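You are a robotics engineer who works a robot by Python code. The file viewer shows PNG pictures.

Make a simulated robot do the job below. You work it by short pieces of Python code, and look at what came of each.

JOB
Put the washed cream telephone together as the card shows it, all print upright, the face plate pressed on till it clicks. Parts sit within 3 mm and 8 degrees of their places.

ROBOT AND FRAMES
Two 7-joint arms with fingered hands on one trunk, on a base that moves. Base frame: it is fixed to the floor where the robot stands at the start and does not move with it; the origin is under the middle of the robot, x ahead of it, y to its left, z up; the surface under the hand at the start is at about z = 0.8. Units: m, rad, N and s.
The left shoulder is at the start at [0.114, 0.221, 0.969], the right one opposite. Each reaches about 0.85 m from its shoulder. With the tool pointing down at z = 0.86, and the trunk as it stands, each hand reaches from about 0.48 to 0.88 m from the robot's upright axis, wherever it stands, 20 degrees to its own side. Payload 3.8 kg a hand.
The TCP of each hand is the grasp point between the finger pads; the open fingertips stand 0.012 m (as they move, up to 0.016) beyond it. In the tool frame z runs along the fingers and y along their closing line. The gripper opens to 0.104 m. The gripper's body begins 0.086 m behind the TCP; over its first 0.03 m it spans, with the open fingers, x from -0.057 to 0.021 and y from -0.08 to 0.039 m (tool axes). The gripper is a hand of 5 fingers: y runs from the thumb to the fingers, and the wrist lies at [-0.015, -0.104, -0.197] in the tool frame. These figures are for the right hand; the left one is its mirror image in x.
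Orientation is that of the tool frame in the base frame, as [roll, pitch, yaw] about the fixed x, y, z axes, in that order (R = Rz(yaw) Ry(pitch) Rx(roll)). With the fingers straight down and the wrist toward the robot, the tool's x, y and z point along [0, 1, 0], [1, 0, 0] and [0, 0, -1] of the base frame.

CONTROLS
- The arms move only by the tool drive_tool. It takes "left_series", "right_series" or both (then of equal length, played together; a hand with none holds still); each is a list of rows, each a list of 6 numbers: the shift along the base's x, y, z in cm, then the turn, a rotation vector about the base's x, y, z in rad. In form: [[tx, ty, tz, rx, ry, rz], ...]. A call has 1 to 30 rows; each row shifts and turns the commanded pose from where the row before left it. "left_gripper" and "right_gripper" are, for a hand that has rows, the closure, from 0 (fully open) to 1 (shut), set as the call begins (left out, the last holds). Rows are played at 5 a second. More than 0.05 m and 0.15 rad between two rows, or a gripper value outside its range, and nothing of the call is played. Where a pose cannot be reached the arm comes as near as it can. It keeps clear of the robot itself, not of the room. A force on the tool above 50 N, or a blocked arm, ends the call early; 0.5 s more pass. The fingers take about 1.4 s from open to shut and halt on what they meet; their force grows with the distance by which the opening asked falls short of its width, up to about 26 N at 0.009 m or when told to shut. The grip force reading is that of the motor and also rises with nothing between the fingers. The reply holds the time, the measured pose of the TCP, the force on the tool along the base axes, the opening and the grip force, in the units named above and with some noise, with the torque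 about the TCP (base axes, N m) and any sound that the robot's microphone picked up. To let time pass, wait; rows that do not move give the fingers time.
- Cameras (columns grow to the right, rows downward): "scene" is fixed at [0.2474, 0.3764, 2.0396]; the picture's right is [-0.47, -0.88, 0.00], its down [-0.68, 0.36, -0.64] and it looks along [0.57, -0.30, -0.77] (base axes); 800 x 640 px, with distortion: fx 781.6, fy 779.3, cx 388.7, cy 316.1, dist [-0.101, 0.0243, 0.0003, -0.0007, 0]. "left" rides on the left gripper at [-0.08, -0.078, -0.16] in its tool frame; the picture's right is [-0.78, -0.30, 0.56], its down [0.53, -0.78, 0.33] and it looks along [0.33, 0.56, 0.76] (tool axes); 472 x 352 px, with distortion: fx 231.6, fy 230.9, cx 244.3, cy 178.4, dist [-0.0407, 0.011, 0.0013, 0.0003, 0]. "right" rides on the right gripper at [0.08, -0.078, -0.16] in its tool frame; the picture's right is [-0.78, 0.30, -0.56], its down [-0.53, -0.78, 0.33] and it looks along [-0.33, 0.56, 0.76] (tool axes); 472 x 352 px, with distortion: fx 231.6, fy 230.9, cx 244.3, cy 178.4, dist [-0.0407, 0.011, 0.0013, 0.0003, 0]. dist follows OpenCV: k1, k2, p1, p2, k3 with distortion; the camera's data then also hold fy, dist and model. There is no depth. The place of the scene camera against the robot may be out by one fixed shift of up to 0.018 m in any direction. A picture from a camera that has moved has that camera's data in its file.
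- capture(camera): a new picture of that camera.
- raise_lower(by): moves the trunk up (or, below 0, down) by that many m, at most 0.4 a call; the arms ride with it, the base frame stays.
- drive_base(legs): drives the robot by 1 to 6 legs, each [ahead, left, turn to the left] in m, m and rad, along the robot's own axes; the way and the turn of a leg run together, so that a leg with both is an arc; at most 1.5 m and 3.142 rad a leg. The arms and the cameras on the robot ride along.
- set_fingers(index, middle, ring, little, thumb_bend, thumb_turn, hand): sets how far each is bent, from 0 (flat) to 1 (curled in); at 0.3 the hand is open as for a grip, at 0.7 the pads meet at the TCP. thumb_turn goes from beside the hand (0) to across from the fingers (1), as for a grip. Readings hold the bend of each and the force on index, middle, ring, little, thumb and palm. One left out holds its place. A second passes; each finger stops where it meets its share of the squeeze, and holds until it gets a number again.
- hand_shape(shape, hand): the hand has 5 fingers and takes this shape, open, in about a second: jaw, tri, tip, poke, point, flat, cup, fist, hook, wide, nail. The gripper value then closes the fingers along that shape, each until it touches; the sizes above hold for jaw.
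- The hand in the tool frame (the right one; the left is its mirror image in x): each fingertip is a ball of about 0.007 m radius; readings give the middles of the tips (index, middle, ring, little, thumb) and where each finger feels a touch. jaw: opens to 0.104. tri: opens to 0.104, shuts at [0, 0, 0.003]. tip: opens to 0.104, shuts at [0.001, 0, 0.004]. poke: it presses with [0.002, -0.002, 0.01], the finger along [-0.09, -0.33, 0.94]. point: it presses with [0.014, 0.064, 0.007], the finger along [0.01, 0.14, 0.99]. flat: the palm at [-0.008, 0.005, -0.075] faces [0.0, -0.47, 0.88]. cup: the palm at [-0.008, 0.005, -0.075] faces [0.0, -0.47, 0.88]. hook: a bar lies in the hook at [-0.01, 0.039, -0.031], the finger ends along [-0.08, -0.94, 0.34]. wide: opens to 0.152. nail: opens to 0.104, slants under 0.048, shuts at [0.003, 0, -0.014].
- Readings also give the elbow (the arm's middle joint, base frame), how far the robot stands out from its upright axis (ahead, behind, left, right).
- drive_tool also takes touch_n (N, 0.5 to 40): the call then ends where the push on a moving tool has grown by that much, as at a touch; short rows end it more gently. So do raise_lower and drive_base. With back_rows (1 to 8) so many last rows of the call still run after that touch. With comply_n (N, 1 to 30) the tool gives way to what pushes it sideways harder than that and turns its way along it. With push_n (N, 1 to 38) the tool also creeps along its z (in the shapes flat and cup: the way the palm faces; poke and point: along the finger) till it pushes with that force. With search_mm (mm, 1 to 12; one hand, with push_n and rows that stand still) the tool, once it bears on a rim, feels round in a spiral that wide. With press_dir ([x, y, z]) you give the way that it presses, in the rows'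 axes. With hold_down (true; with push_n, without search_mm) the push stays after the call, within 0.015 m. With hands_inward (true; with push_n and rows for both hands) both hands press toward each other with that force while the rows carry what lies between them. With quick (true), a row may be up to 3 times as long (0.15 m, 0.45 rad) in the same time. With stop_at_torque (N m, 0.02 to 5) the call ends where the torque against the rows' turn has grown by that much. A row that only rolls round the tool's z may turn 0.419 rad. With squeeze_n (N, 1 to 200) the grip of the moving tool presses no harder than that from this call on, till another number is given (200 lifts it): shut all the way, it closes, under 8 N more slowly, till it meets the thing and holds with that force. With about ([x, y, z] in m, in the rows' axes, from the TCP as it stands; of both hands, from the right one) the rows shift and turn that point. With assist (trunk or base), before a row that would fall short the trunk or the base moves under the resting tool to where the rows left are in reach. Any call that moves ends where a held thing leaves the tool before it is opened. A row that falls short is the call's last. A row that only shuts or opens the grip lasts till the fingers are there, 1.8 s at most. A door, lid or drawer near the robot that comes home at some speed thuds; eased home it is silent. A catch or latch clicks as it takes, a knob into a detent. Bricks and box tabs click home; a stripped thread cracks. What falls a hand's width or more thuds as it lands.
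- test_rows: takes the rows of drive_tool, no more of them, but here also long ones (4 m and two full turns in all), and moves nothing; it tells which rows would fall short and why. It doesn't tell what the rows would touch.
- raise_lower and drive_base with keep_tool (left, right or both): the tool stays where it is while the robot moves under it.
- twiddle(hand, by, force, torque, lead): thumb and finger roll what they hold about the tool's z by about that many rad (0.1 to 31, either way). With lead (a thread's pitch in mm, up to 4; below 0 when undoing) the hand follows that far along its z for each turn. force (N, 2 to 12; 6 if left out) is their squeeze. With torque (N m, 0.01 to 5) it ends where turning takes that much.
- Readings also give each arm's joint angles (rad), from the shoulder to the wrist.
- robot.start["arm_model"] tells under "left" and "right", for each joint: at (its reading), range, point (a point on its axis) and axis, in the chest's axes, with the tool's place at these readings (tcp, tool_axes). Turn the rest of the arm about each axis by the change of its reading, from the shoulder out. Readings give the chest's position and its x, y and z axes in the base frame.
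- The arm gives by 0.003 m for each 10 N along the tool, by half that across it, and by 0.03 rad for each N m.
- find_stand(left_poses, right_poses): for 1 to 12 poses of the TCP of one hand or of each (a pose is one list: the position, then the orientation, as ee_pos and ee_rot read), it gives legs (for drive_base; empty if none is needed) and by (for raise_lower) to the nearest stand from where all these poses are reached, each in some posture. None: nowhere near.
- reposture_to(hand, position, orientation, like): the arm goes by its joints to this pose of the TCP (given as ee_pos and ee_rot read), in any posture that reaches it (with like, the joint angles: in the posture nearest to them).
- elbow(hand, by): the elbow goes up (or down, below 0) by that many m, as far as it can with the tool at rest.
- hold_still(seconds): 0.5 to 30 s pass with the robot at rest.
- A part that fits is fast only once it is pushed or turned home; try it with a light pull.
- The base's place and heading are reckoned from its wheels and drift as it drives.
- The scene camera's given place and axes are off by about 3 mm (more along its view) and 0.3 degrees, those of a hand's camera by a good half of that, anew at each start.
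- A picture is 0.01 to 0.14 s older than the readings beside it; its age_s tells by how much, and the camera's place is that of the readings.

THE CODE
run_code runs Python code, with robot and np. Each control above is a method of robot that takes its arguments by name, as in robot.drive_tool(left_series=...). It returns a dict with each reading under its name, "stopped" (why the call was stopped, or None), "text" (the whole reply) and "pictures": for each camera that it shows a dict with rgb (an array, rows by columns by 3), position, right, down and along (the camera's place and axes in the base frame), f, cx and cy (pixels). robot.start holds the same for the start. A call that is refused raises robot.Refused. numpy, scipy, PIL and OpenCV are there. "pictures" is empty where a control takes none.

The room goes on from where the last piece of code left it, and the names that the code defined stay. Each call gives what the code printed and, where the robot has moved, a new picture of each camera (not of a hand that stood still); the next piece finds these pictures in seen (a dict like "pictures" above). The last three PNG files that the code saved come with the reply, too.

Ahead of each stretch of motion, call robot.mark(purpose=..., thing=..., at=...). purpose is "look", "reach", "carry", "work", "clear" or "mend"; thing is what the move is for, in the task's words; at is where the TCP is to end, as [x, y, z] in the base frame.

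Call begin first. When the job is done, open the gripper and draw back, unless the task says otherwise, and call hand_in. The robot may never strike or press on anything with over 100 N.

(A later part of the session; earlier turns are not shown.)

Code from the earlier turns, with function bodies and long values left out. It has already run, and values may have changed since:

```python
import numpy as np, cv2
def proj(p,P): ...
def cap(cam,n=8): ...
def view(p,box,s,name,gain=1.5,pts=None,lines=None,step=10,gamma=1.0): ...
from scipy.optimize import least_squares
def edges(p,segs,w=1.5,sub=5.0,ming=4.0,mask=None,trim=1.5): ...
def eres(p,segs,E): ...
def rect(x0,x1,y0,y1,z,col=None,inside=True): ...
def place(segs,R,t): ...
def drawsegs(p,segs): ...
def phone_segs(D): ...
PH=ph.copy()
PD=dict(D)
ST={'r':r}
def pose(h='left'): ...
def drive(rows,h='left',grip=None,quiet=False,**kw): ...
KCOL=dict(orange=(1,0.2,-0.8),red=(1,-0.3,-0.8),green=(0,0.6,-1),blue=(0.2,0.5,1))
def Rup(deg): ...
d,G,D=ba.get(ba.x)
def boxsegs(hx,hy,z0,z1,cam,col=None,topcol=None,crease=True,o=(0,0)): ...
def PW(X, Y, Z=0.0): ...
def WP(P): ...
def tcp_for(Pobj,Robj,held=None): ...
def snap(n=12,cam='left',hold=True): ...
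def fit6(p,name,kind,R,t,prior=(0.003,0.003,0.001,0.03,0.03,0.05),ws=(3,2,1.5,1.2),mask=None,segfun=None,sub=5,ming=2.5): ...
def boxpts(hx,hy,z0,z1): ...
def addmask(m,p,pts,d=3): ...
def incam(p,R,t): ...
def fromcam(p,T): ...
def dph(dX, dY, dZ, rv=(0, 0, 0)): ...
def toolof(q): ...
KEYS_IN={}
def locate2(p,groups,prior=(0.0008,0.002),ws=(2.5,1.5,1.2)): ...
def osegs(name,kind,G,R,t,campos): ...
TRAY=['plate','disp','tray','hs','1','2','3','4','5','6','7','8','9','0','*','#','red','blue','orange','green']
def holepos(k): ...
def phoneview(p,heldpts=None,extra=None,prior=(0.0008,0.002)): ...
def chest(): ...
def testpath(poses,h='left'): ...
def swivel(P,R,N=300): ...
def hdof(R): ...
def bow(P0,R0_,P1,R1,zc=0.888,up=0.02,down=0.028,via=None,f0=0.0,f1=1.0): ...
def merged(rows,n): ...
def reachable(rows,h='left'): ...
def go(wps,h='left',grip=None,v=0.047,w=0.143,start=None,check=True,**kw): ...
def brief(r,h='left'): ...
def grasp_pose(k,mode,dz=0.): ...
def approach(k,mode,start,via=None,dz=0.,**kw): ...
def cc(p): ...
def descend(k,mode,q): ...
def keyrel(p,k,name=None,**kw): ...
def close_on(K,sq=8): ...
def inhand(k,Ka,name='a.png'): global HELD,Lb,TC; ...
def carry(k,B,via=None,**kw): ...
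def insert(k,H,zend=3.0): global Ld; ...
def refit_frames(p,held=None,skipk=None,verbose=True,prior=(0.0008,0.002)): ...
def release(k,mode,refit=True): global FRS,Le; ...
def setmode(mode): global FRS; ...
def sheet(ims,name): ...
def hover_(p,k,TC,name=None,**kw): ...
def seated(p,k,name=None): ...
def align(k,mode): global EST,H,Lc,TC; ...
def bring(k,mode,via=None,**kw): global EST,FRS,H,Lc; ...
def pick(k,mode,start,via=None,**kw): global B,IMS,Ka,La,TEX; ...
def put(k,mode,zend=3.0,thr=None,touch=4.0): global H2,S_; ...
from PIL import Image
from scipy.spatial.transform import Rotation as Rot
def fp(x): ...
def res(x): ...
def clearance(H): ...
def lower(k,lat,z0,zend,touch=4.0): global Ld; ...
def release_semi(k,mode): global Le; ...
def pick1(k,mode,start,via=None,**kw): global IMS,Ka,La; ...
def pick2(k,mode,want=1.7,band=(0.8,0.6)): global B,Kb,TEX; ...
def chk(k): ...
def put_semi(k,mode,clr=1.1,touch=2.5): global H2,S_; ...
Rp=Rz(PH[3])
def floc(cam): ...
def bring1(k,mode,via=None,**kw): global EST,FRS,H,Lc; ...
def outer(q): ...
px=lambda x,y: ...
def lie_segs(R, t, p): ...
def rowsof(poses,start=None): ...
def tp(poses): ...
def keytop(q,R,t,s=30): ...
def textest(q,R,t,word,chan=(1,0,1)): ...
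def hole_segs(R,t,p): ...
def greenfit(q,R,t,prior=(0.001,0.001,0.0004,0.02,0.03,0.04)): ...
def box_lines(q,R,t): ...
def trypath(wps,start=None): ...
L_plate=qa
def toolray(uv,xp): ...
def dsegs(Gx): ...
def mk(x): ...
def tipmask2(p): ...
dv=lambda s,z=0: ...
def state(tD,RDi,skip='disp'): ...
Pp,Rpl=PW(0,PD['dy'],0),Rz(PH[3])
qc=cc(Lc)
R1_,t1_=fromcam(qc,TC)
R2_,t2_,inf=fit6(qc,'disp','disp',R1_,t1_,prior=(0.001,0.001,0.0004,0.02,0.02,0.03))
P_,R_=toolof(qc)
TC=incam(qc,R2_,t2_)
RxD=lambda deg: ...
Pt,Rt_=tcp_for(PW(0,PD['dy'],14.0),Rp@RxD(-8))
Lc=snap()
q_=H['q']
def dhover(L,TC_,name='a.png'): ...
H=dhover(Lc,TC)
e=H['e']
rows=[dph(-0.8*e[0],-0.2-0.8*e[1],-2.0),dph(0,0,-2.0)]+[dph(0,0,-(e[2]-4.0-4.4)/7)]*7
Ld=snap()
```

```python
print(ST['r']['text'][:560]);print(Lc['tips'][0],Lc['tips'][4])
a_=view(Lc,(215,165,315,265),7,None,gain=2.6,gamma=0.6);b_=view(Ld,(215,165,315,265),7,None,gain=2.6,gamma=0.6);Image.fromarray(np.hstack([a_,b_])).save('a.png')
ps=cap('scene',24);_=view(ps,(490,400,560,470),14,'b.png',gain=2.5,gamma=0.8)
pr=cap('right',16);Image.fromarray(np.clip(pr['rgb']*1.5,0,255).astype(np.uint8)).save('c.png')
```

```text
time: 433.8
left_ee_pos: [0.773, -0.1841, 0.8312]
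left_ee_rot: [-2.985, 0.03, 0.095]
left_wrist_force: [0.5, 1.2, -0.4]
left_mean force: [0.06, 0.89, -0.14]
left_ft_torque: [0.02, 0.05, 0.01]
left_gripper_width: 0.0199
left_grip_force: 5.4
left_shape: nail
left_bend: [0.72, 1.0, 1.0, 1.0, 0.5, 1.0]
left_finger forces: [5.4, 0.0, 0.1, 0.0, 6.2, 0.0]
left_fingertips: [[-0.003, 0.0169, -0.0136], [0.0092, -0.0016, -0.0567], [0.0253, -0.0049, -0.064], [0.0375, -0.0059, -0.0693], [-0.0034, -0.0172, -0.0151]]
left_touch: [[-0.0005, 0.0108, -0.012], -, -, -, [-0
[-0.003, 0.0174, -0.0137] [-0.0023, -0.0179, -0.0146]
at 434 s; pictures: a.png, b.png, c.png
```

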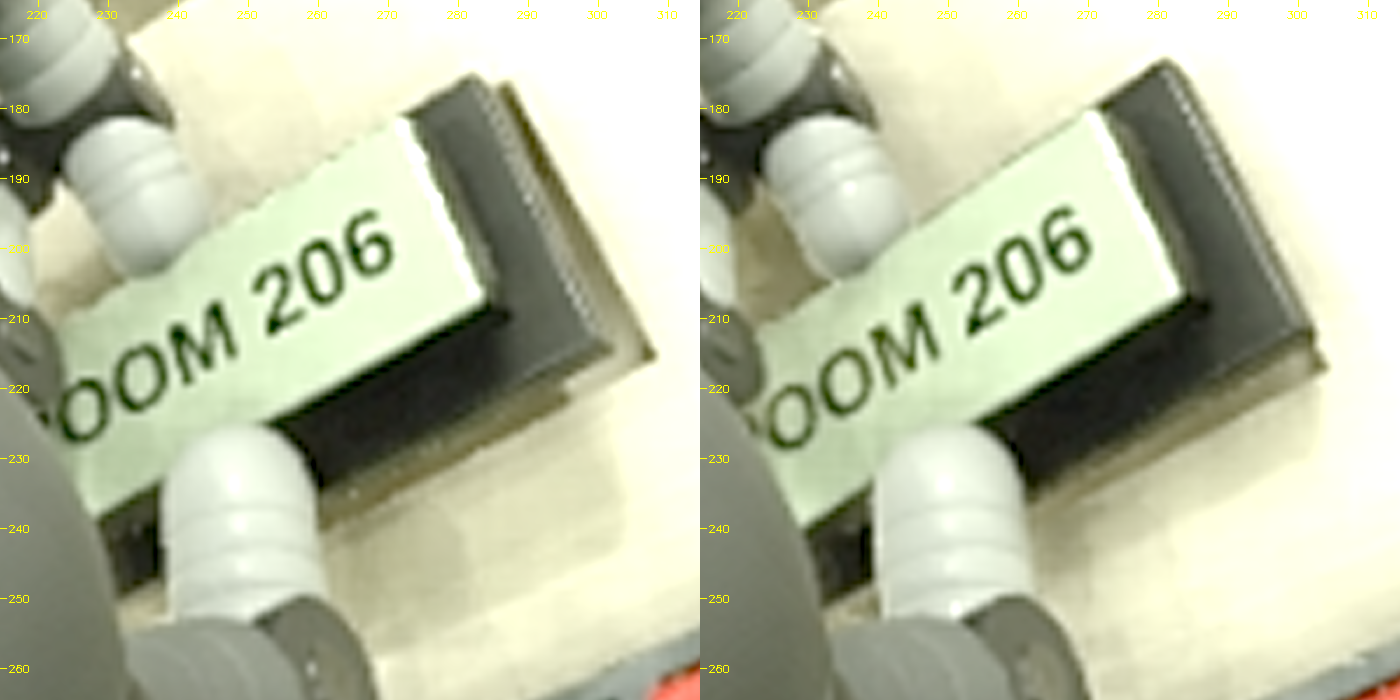

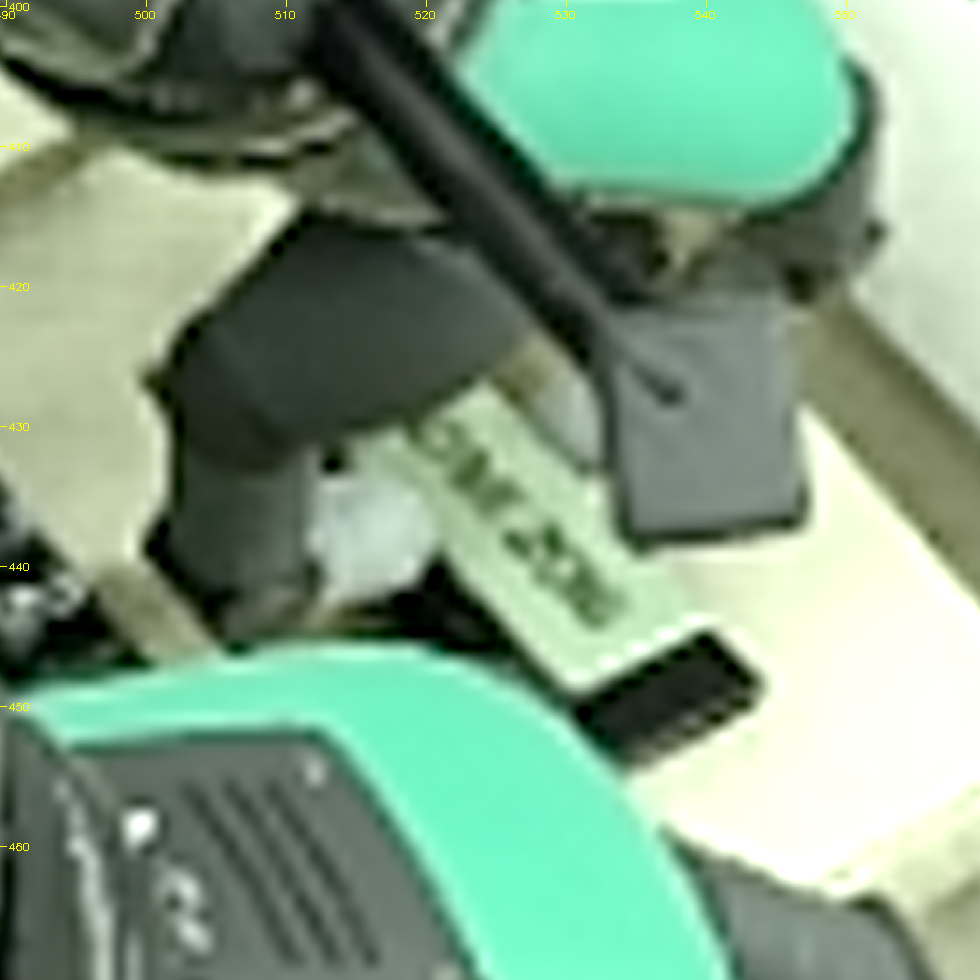

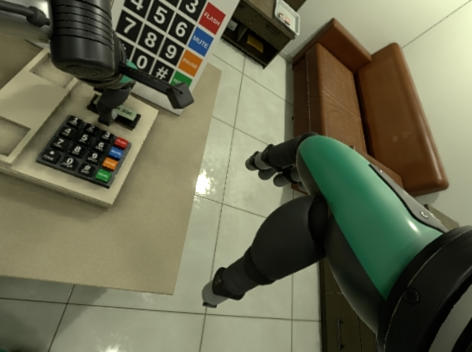

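```python
r=drive([dph(-0.6,-0.5,0.1),dph(-0.5,-0.4,0)],touch_n=3.0);Ld=snap();brief(ST['r']);print(Ld['tips'][0],Ld['tips'][4]);H2=dhover(Ld,TC)
```

```text
t 434.4  P [ 0.7735 -0.1837  0.8309] hd -84.8 w 0.0199 ff [6.0, 0.0, 0.0, 0.1, 5.8, 0.0] elb [1.04 0.11 1.05] q [ 2.27 -0.   -1.93  0.92  1.61 -1.23  1.12] {'left_touch': [[-0.0029, 0.0126, -0.0118], None, None, None, [-0.0026, -0.0127, -0.014]]}
t 434.9  P [ 0.7734 -0.1836  0.8312] hd -84.8 w 0.0193 ff [6.3, 0.1, 0.0, 0.1, 4.7, 0.0] elb [1.04 0.11 1.05] q [ 2.27 -0.   -1.93  0.92  1.61 -1.23  1.12] {'left_mean force': [-0.16, -0.33, 0.83], 'left_touch': [[-0.0023, 0.0125, -0.0107], None, None, None, [-0.0029, -0.012, -0.0163]]}
[-0.003, 0.0169, -0.0136] [-0.0034, -0.0172, -0.0151]
cam {'n': [11, 30, 5], 'med': [0.05, 0.18, 0.27], 'x': array([-0.1,  0.1,  0.2,  0. ,  0.1,  0.6])} fit 19 0.1 [ 0.1  0.3 -0.   2.4  4.8 37.7] 
off [0.54 0.03 5.78] rot [-8.35 -0.44  2.04] as held [0.71 0.31 5.82]
at 435 s; pictures: scene, a.png
```

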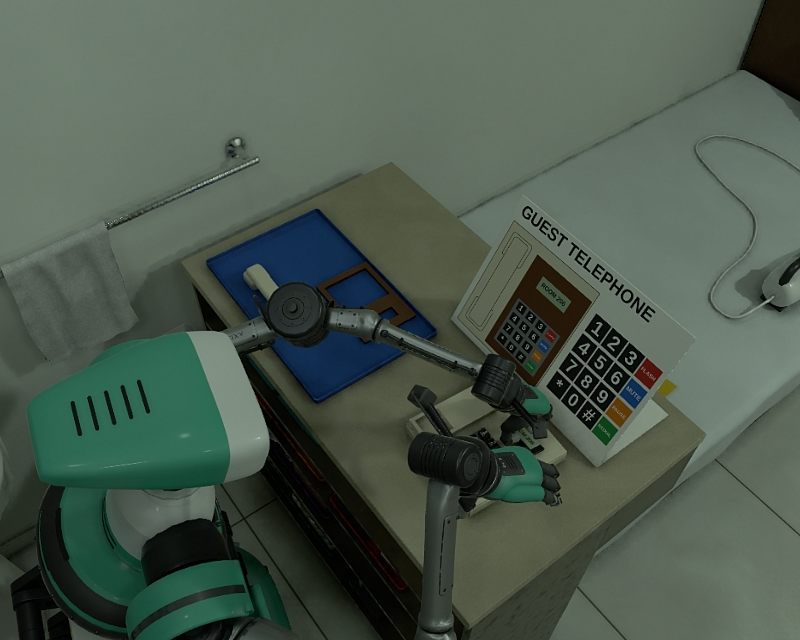

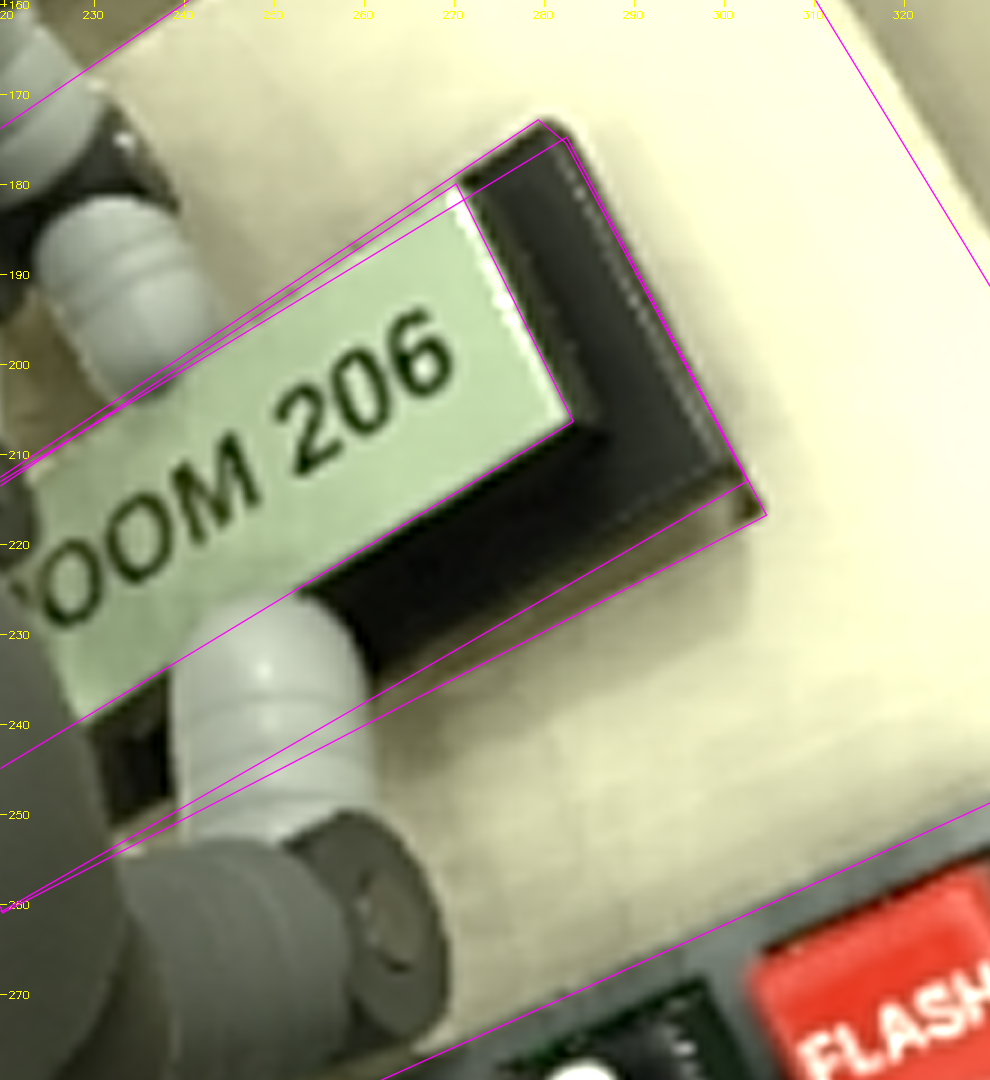

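```python
robot.mark(purpose='mend',thing='display',at=[float(v) for v in Pp+[0,0,0.003]])
r=drive([dph(0,0,1.8),dph(-0.3,-1.3,1.0)],touch_n=3.0);Ld=snap();brief(ST['r']);print(Ld['tips'][0],Ld['tips'][4]);H2=dhover(Ld,TC)
b_=view(Ld,(215,165,315,265),9,'b.png',gain=2.6,gamma=0.6)
```

```text
t 435.7  P [ 0.7742 -0.1811  0.8338] hd -84.8 w 0.0194 ff [4.2, 0.1, 0.1, 0.0, 4.3, 0.0] elb [1.04 0.11 1.06] q [ 2.27  0.   -1.92  0.93  1.61 -1.24  1.12] {'left_touch': [[-0.0014, 0.0127, -0.0125], None, None, None, [-0.0017, -0.012, -0.0144]]}
t 436.2  P [ 0.7744 -0.1813  0.8337] hd -84.8 w 0.0194 ff [4.3, 0.1, 0.0, 0.0, 4.3, 0.0] elb [1.04 0.11 1.06] q [ 2.27  0.   -1.92  0.93  1.61 -1.24  1.12] {'left_mean force': [-0.2, 0.32, -0.29], 'left_touch': [[-0.0017, 0.0122, -0.0122], None, None, None, [-0.0029, -0.0121, -0.0143]]}
[-0.003, 0.0169, -0.0136] [-0.0034, -0.0172, -0.0151]
cam {'n': [21, 28, 5], 'med': [0.05, 0.13, 0.22], 'x': array([-0.2, -0.4,  0.2, -0.5,  0.3,  0.9])} fit 19 0.1 [ 0.   0.4 -0.1  9.1  2.3 27.8] 
off [-0.29 -1.31  8.42] rot [-8.73 -0.26  1.58] as held [-0.25 -0.88  8.53]
at 436 s; pictures: scene, a.png, b.png
```

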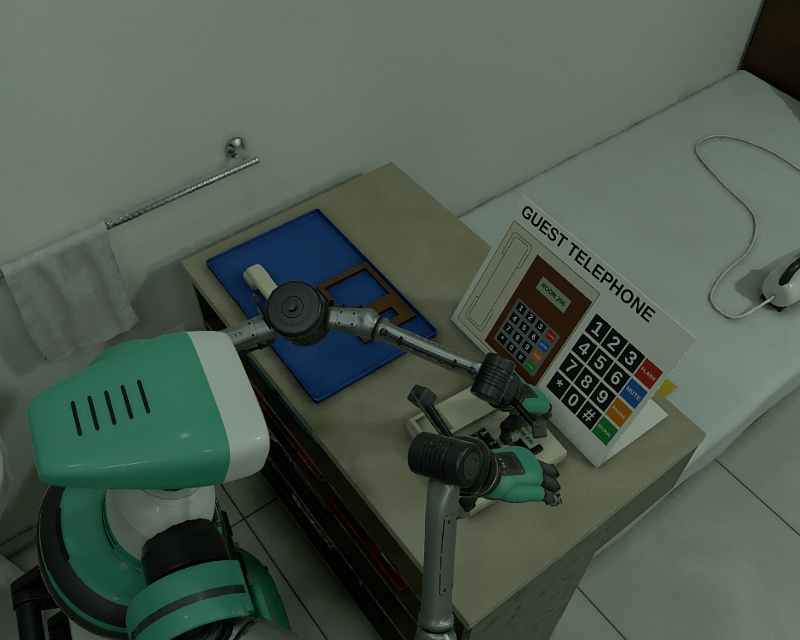

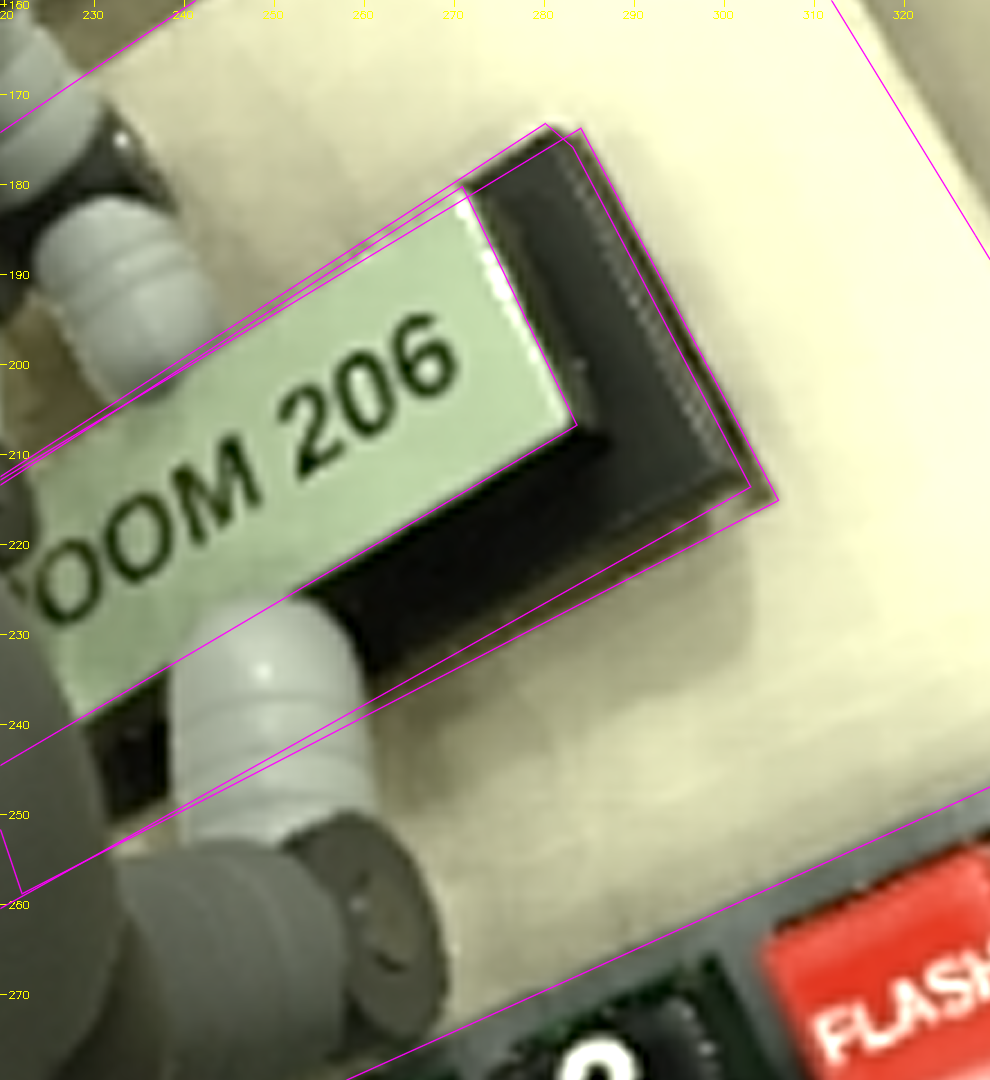

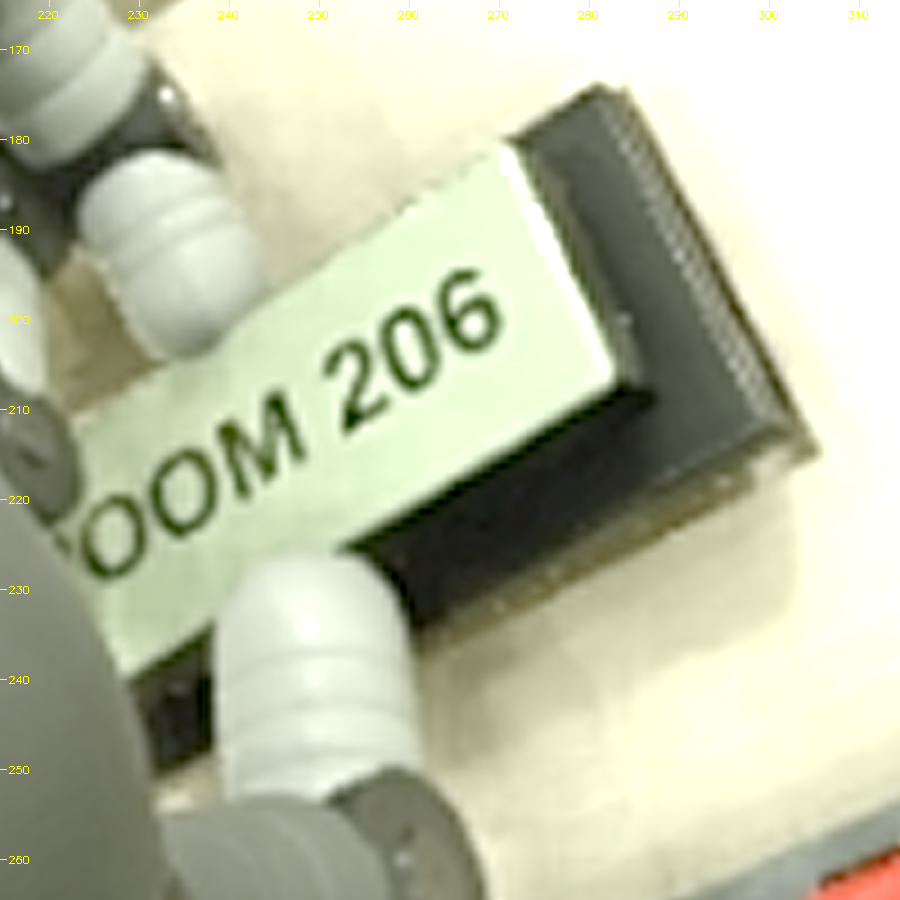

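```python
R0d,t0d,_i=fit6(L_plate,'disp','disp',Rup(19.44),np.array([1.0688,0.0397,G['zf']]),prior=(0.002,0.002,0.0002,0.002,0.002,0.03))
Xg,Yg=np.meshgrid(np.arange(-30,30.1,0.5),np.arange(-7,7.1,0.5));DP=np.c_[Xg.ravel()/1000,Yg.ravel()/1000,np.full(Xg.size,G['gh'])]
def gray(q_,uv,s=0.5):
    g=cv2.GaussianBlur(q_['rgb'].astype(np.float32).mean(2),(0,0),s);uv=uv.astype(np.float32);return cv2.remap(g,uv[None,:,0],uv[None,:,1],cv2.INTER_CUBIC)[0].astype(float)
from scipy.ndimage import map_coordinates
def gray(q_,uv,s=0.5):
    if ('g',s) not in q_: q_[('g',s)]=cv2.GaussianBlur(q_['rgb'].astype(np.float64).mean(2),(0,0),s)
    return map_coordinates(q_[('g',s)],[uv[:,1],uv[:,0]],order=3,prefilter=False,mode='nearest')
DT=gray(L_plate,proj(L_plate,DP@R0d.T+t0d),0.3)
def dfit(q_,R_,t_,prior=(0.001,0.001,0.0004,0.02,0.06,0.06)):
    uv=proj(q_,DP@R_.T+t_);mk_=cv2.dilate(q_['mask'],np.ones((3,3),np.uint8));ok=mk_[uv[:,1].round().astype(int),uv[:,0].round().astype(int)]==0;tp=DP[ok];Bm=np.c_[np.ones(len(tp)),tp[:,:2]*30,(tp[:,0]*30)**2];Q_,_=np.linalg.qr(Bm)
    nz=lambda v:(lambda w:w/np.linalg.norm(w))(v-Q_@(Q_.T@v));tv=nz(DT[ok]);g=np.array([0,0,0.012]);pr=np.array(prior)
    def PR(x): Rn=R_@Rot.from_rotvec(x[3:]).as_matrix();return Rn,t_+R_@(g+x[:3])-Rn@g
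    loc=rect(-G['ga'],G['ga'],-G['gb'],G['gb'],G['gh'],(1,1,1))[:2];x=np.zeros(6)
    for w in (2,1.3):
        E=edges(q_,place(loc,*PR(x)),w=w,sub=5,ming=3,mask=q_['mask'])
        f=lambda x:np.r_[(nz(gray(q_,proj(q_,tp@PR(x)[0].T+PR(x)[1]),0.6))-tv)*40,eres(q_,place(loc,*PR(x)),E)/0.4,x/pr]
        so=least_squares(f,x,x_scale=pr);x=so.x
    sd=np.sqrt(np.diag(np.linalg.inv(so.jac.T@so.jac)));Rn,tn=PR(x)
    print('ncc %.3f'%(1-np.sum((so.fun[:len(tp)]/40)**2)/2),'off',(WP(tn)-[0,PD['dy'],0]).round(2),'rot',np.degrees(Rot.from_matrix(Rp.T@Rn).as_rotvec()).round(2),'sd',(sd[:3]*1000).round(2),np.degrees(sd[3:]).round(2));return Rn,tn
for H_ in (H,H2): o_=dfit(H_['q'],*fromcam(H_['q'],TC))
```

```text
ncc 0.974 off [ 0.1  -1.16 14.87] rot [-10.02  -1.54  -0.47] sd [0.18 0.19 0.35] [0.68 0.48 0.28]
ncc 0.968 off [ 0.95 -1.51  8.34] rot [-9.   -3.45  0.97] sd [0.19 0.19 0.35] [0.69 0.47 0.28]
at 436 s; pictures: none, as the robot has not moved
```

```python
TC=incam(H2['q'],*o_)
r=drive([dph(-0.5,-0.1,0,(0.7,1.4,-0.55)),dph(-0.5,-0.1,-0.2,(0.7,1.4,-0.55))]+[dph(0,0,-0.7)]*4,touch_n=2.0);Ld=snap();brief(ST['r']);H2=dhover(Ld,TC);o_=dfit(H2['q'],*fromcam(H2['q'],TC))
b_=view(Ld,(215,165,315,265),9,'b.png',gain=2.6,gamma=0.6)
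```

```text
t 437.8  P [ 0.7754 -0.18    0.8307] hd -85.6 w 0.0194 ff [4.5, 0.0, 0.0, 0.0, 4.3, 0.0] elb [1.04 0.11 1.05] q [ 2.28 -0.01 -1.94  0.95  1.59 -1.24  1.12] {'left_touch': [[-0.0019, 0.0117, -0.0118], None, None, None, [-0.0017, -0.012, -0.014]]}
t 438.3  P [ 0.7755 -0.18    0.8308] hd -85.6 w 0.0193 ff [4.4, 0.1, 0.0, 0.0, 4.3, 0.0] elb [1.04 0.11 1.05] q [ 2.28 -0.01 -1.94  0.95  1.59 -1.24  1.12] {'left_mean force': [-0.65, 0.13, -0.24], 'left_touch': [[-0.0021, 0.0117, -0.012], None, None, None, [-0.0014, -0.0128, -0.0138]]}
cam {'n': [15, 31, 5], 'med': [0.04, 0.15, 0.33], 'x': array([ 0.4,  0.4,  0.2,  0.2, -0.7,  0.5])} fit 18 0.07 [ 0.   0.1 -0.1 10.5 -1.8 -0.9] 
off [-0.38 -3.47  5.51] rot [-8.11 -0.6  -0.14] as held [-0.34 -3.37  5.6 ]
ncc 0.968 off [-0.38 -3.39  5.48] rot [-7.84 -0.73 -0.17] sd [0.21 0.2  0.35] [0.68 0.45 0.26]
at 438 s; pictures: scene, a.png, b.png
```

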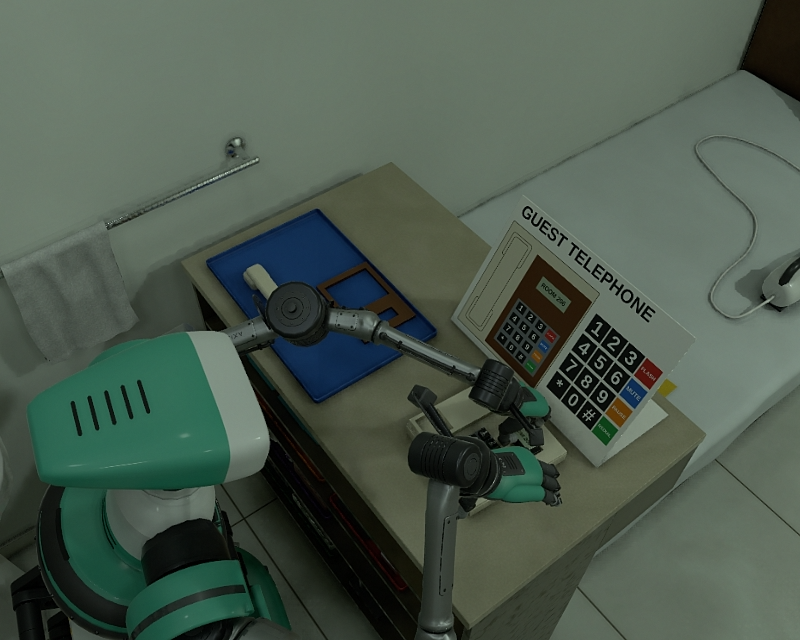

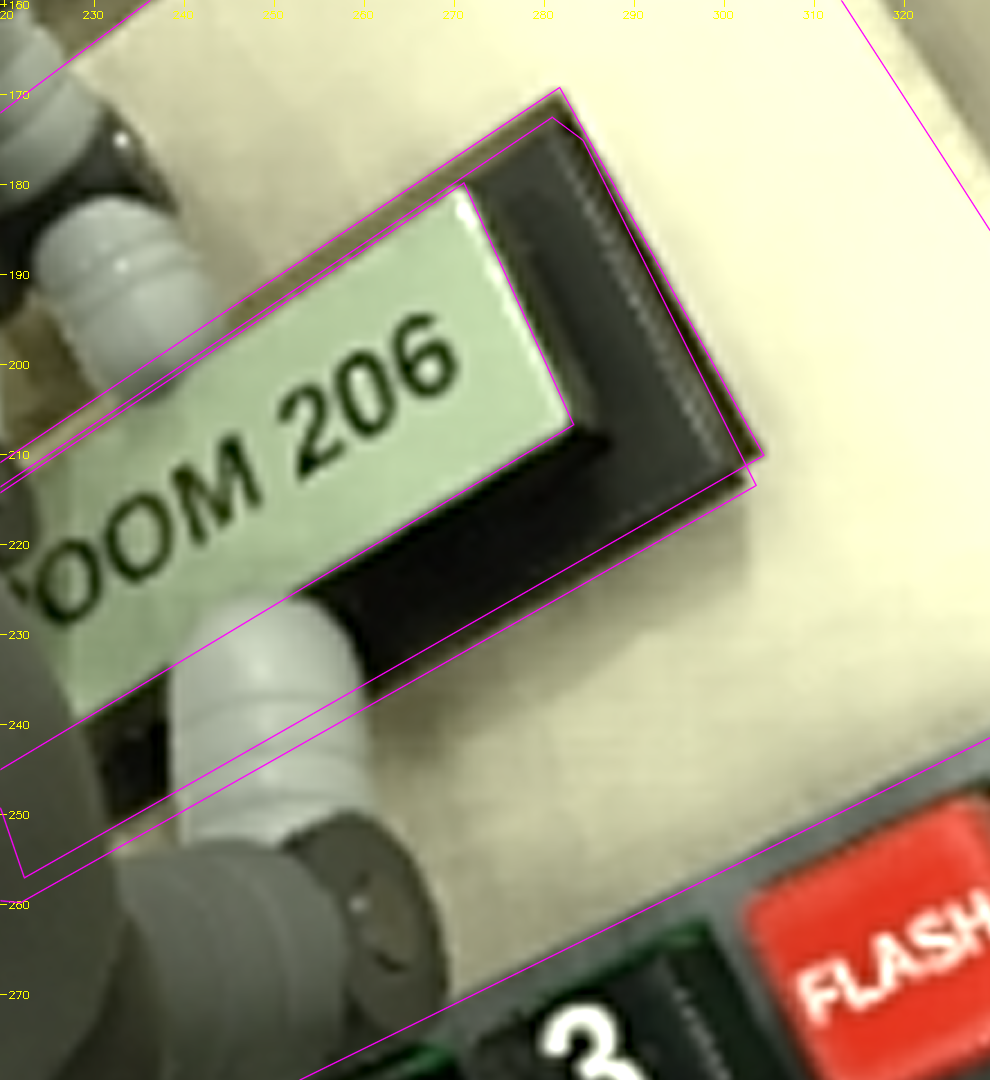

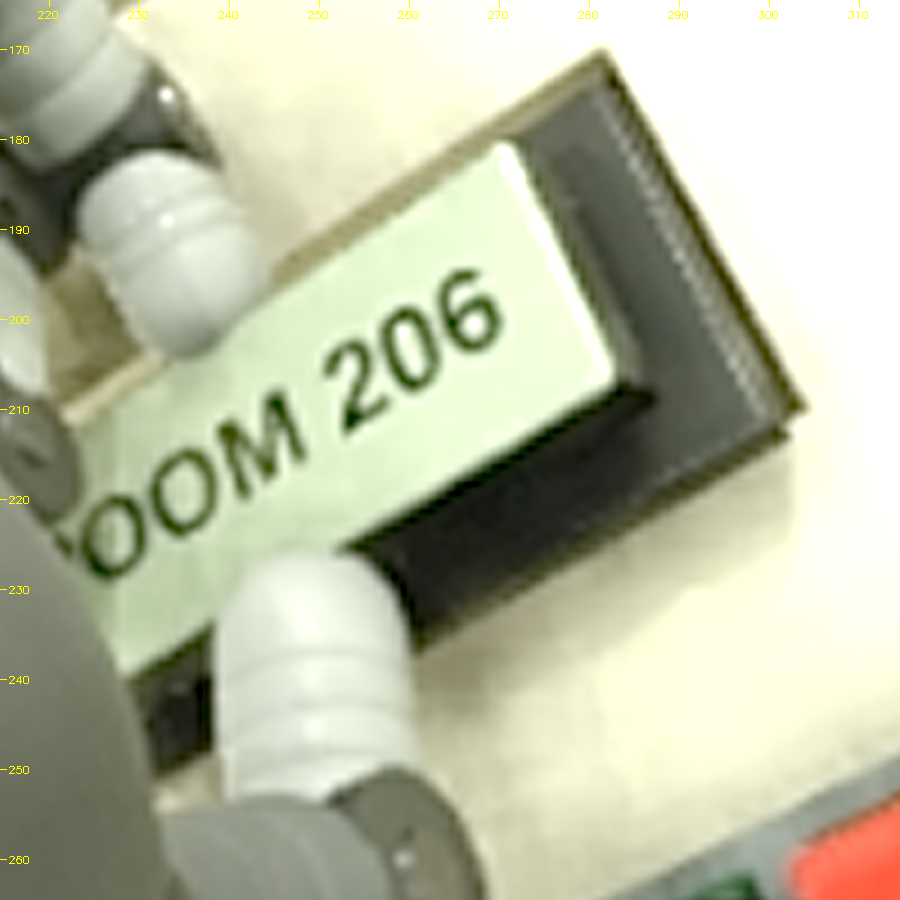

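```python
robot.mark(purpose='carry',thing='display',at=[float(v) for v in Pp+[0,0,0.002]])
r=drive([dph(0.2,1.1,-0.2),dph(0.1,1.1,-0.3),dph(0,0.9,-0.4),dph(0,0.3,-0.6,(0.7,0.2,0)),dph(0,0,-0.6,(0.7,0.2,0)),dph(0,0,-0.5,(0.6,0,0))],touch_n=2.0);Ld=snap();brief(ST['r']);H2=dhover(Ld,TC);o_=dfit(H2['q'],*fromcam(H2['q'],TC))
b_=view(Ld,(215,165,315,285),8,'b.png',gain=2.6,gamma=0.6)
```

```text
t 439.8  P [ 0.7741 -0.1845  0.8273] hd -85.6 w 0.019 ff [4.1, 0.0, 0.0, 0.1, 5.7, 0.0] elb [1.03 0.11 1.06] q [ 2.28 -0.01 -1.95  0.96  1.56 -1.23  1.14] {'left_touch': [[-0.0022, 0.0123, -0.0122], None, None, None, [-0.0016, -0.0121, -0.0135]]}
t 440.3  P [ 0.7741 -0.1845  0.8274] hd -85.6 w 0.019 ff [4.0, 0.0, 0.1, 0.0, 5.6, 0.0] elb [1.03 0.11 1.06] q [ 2.28 -0.01 -1.95  0.96  1.56 -1.23  1.14] {'left_mean force': [0.09, 1.49, -0.1], 'left_touch': [[-0.0022, 0.0112, -0.0125], None, None, None, [-0.002, -0.012, -0.0123]]}
cam {'n': [7, 32, 5], 'med': [0.04, 0.13, 0.25], 'x': array([-0.4,  0.5, -0.1,  0.3,  0.4, -0.2])} fit 17 0.09 [ 0.1  0.3 -0.1  9.9 -1.4 -0. ] 
off [0.46 0.05 3.39] rot [-6.32 -0.08 -0.14] as held [0.55 0.3  3.5 ]
ncc 0.969 off [0.49 0.12 3.41] rot [-5.99 -0.25 -0.15] sd [0.21 0.2  0.35] [0.7  0.45 0.26]
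at 440 s; pictures: scene, left, a.png, b.png
```

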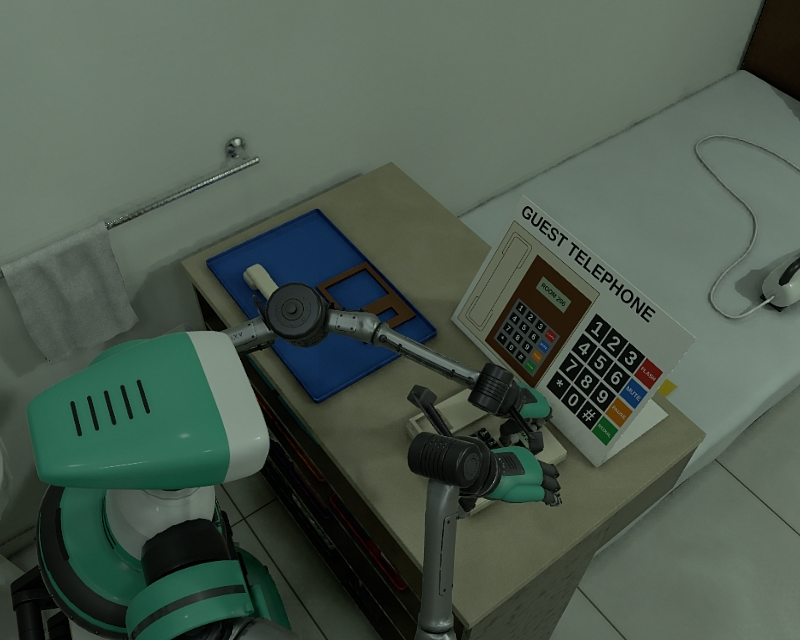

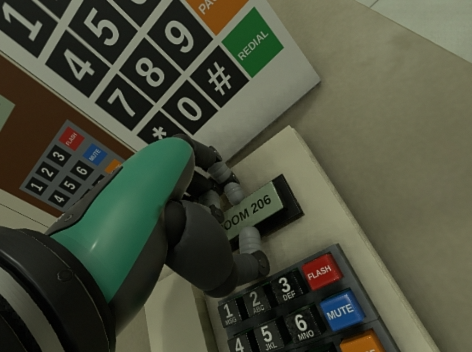

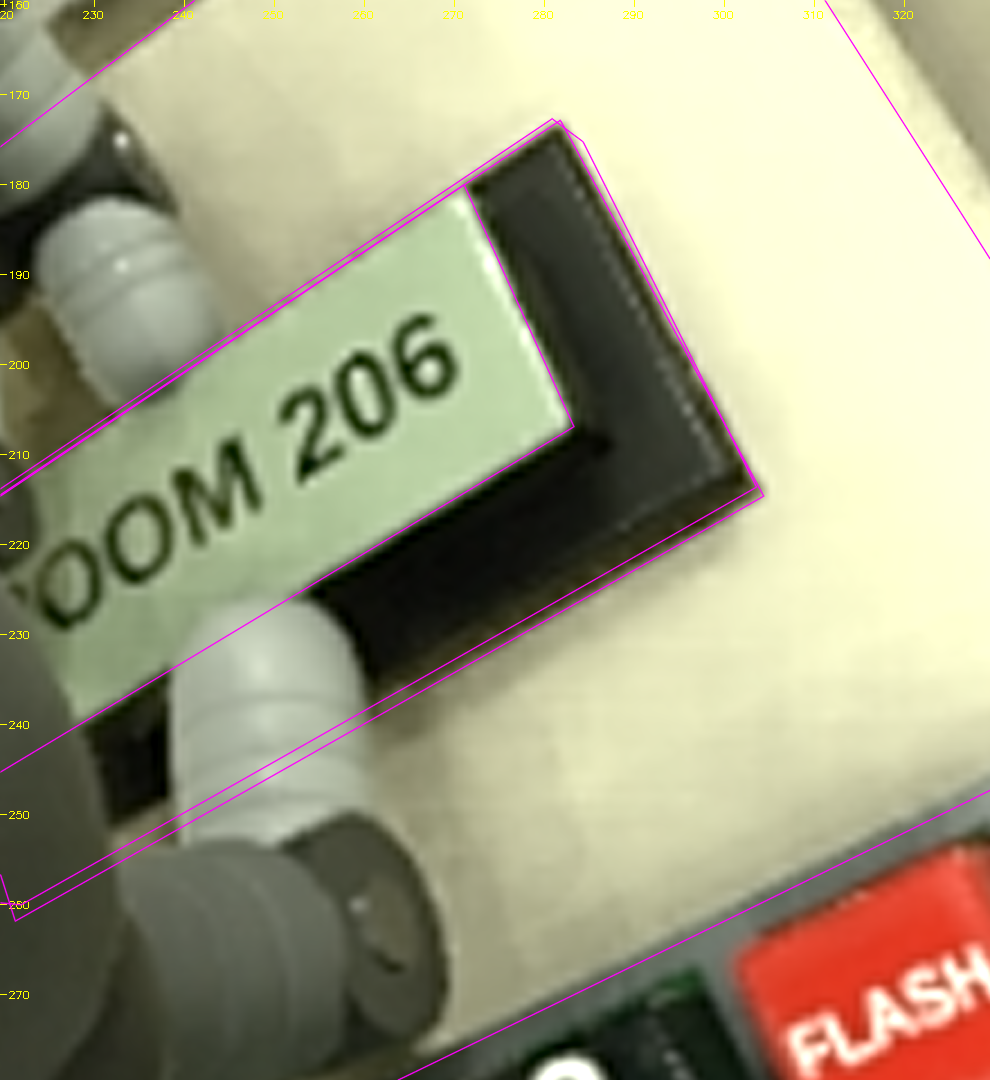

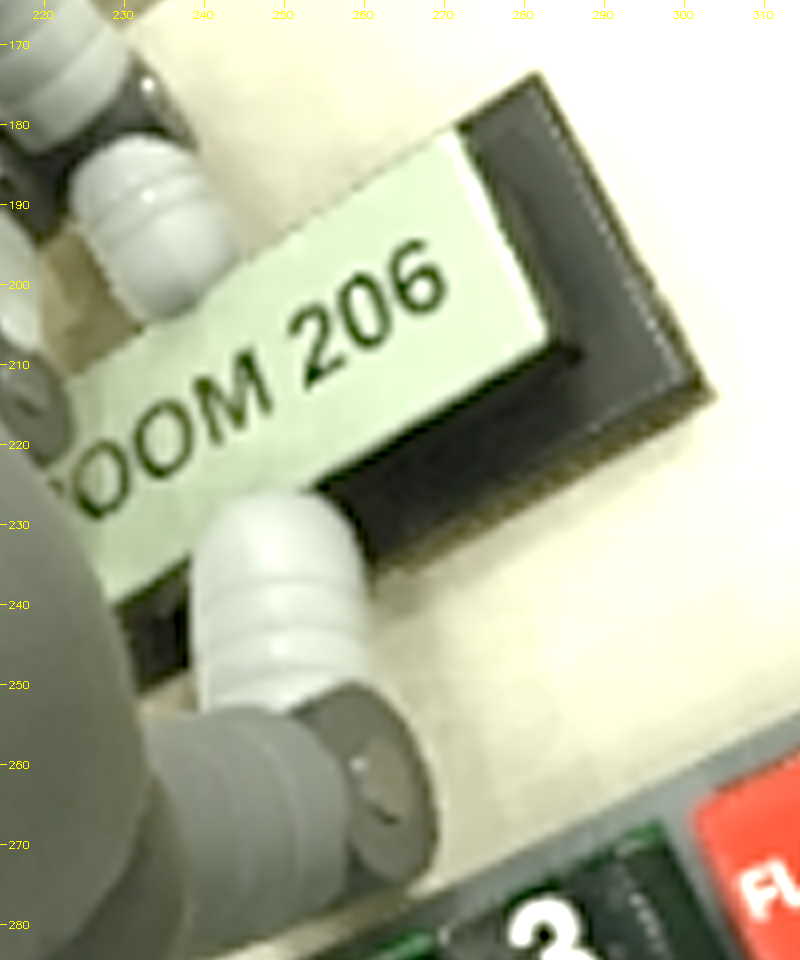

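```python
robot.mark(purpose='clear',thing='display',at=[float(v) for v in pose()[0]+[0,0,0.02]])
r=drive([dph(0,0,0.3),dph(0,0,2.0),dph(0,0,5.0),dph(0,0,6.0)],grip=0.74);Le=snap();brief(ST['r'])
Le['mask']=tipmask2(Le);qe=cc(Le);H3=dhover(Le,incam(qe,Rp,PW(0,PD['dy'],0)));o_=dfit(H3['q'],Rp,PW(0,PD['dy'],0),prior=(0.001,0.001,0.002,0.03,0.03,0.03))
b_=view(Le,(215,165,315,285),8,'b.png',gain=2.6,gamma=0.6)
```

```text
t 442.2  P [ 0.7742 -0.1858  0.8404] hd -85.6 w 0.0268 ff [0.0, 0.0, 0.0, 0.0, 0.0, 0.1] elb [1.03 0.11 1.06] q [ 2.29 -0.02 -1.93  0.93  1.56 -1.25  1.12] 
t 442.7  P [ 0.7742 -0.186   0.8404] hd -85.6 w 0.0266 ff [0.0, 0.0, 0.0, 0.0, 0.1, 0.0] elb [1.03 0.11 1.06] q [ 2.29 -0.02 -1.93  0.93  1.56 -1.25  1.12] {'left_mean force': [0.03, 0.0, 0.26]}
cam {'n': [0, 33, 10], 'med': [None, 0.12, 0.39], 'x': array([ 0. , -0. ,  0.2,  0.3,  0.2, -0.1])} fit 18 0.03 [ 0.3 -0.8  0.1  3.1  1.4 -0.3] 
off [-0.26  0.92 -0.01] rot [-0.19 -0.05 -0.01] as held [-0.07  0.06 -0.12]
ncc 0.902 off [-0.23  0.19 -0.02] rot [-2.62 -0.29 -0.42] sd [0.37 0.29 0.75] [0.96 0.57 0.24]
at 443 s; pictures: scene, left, a.png, b.png
```

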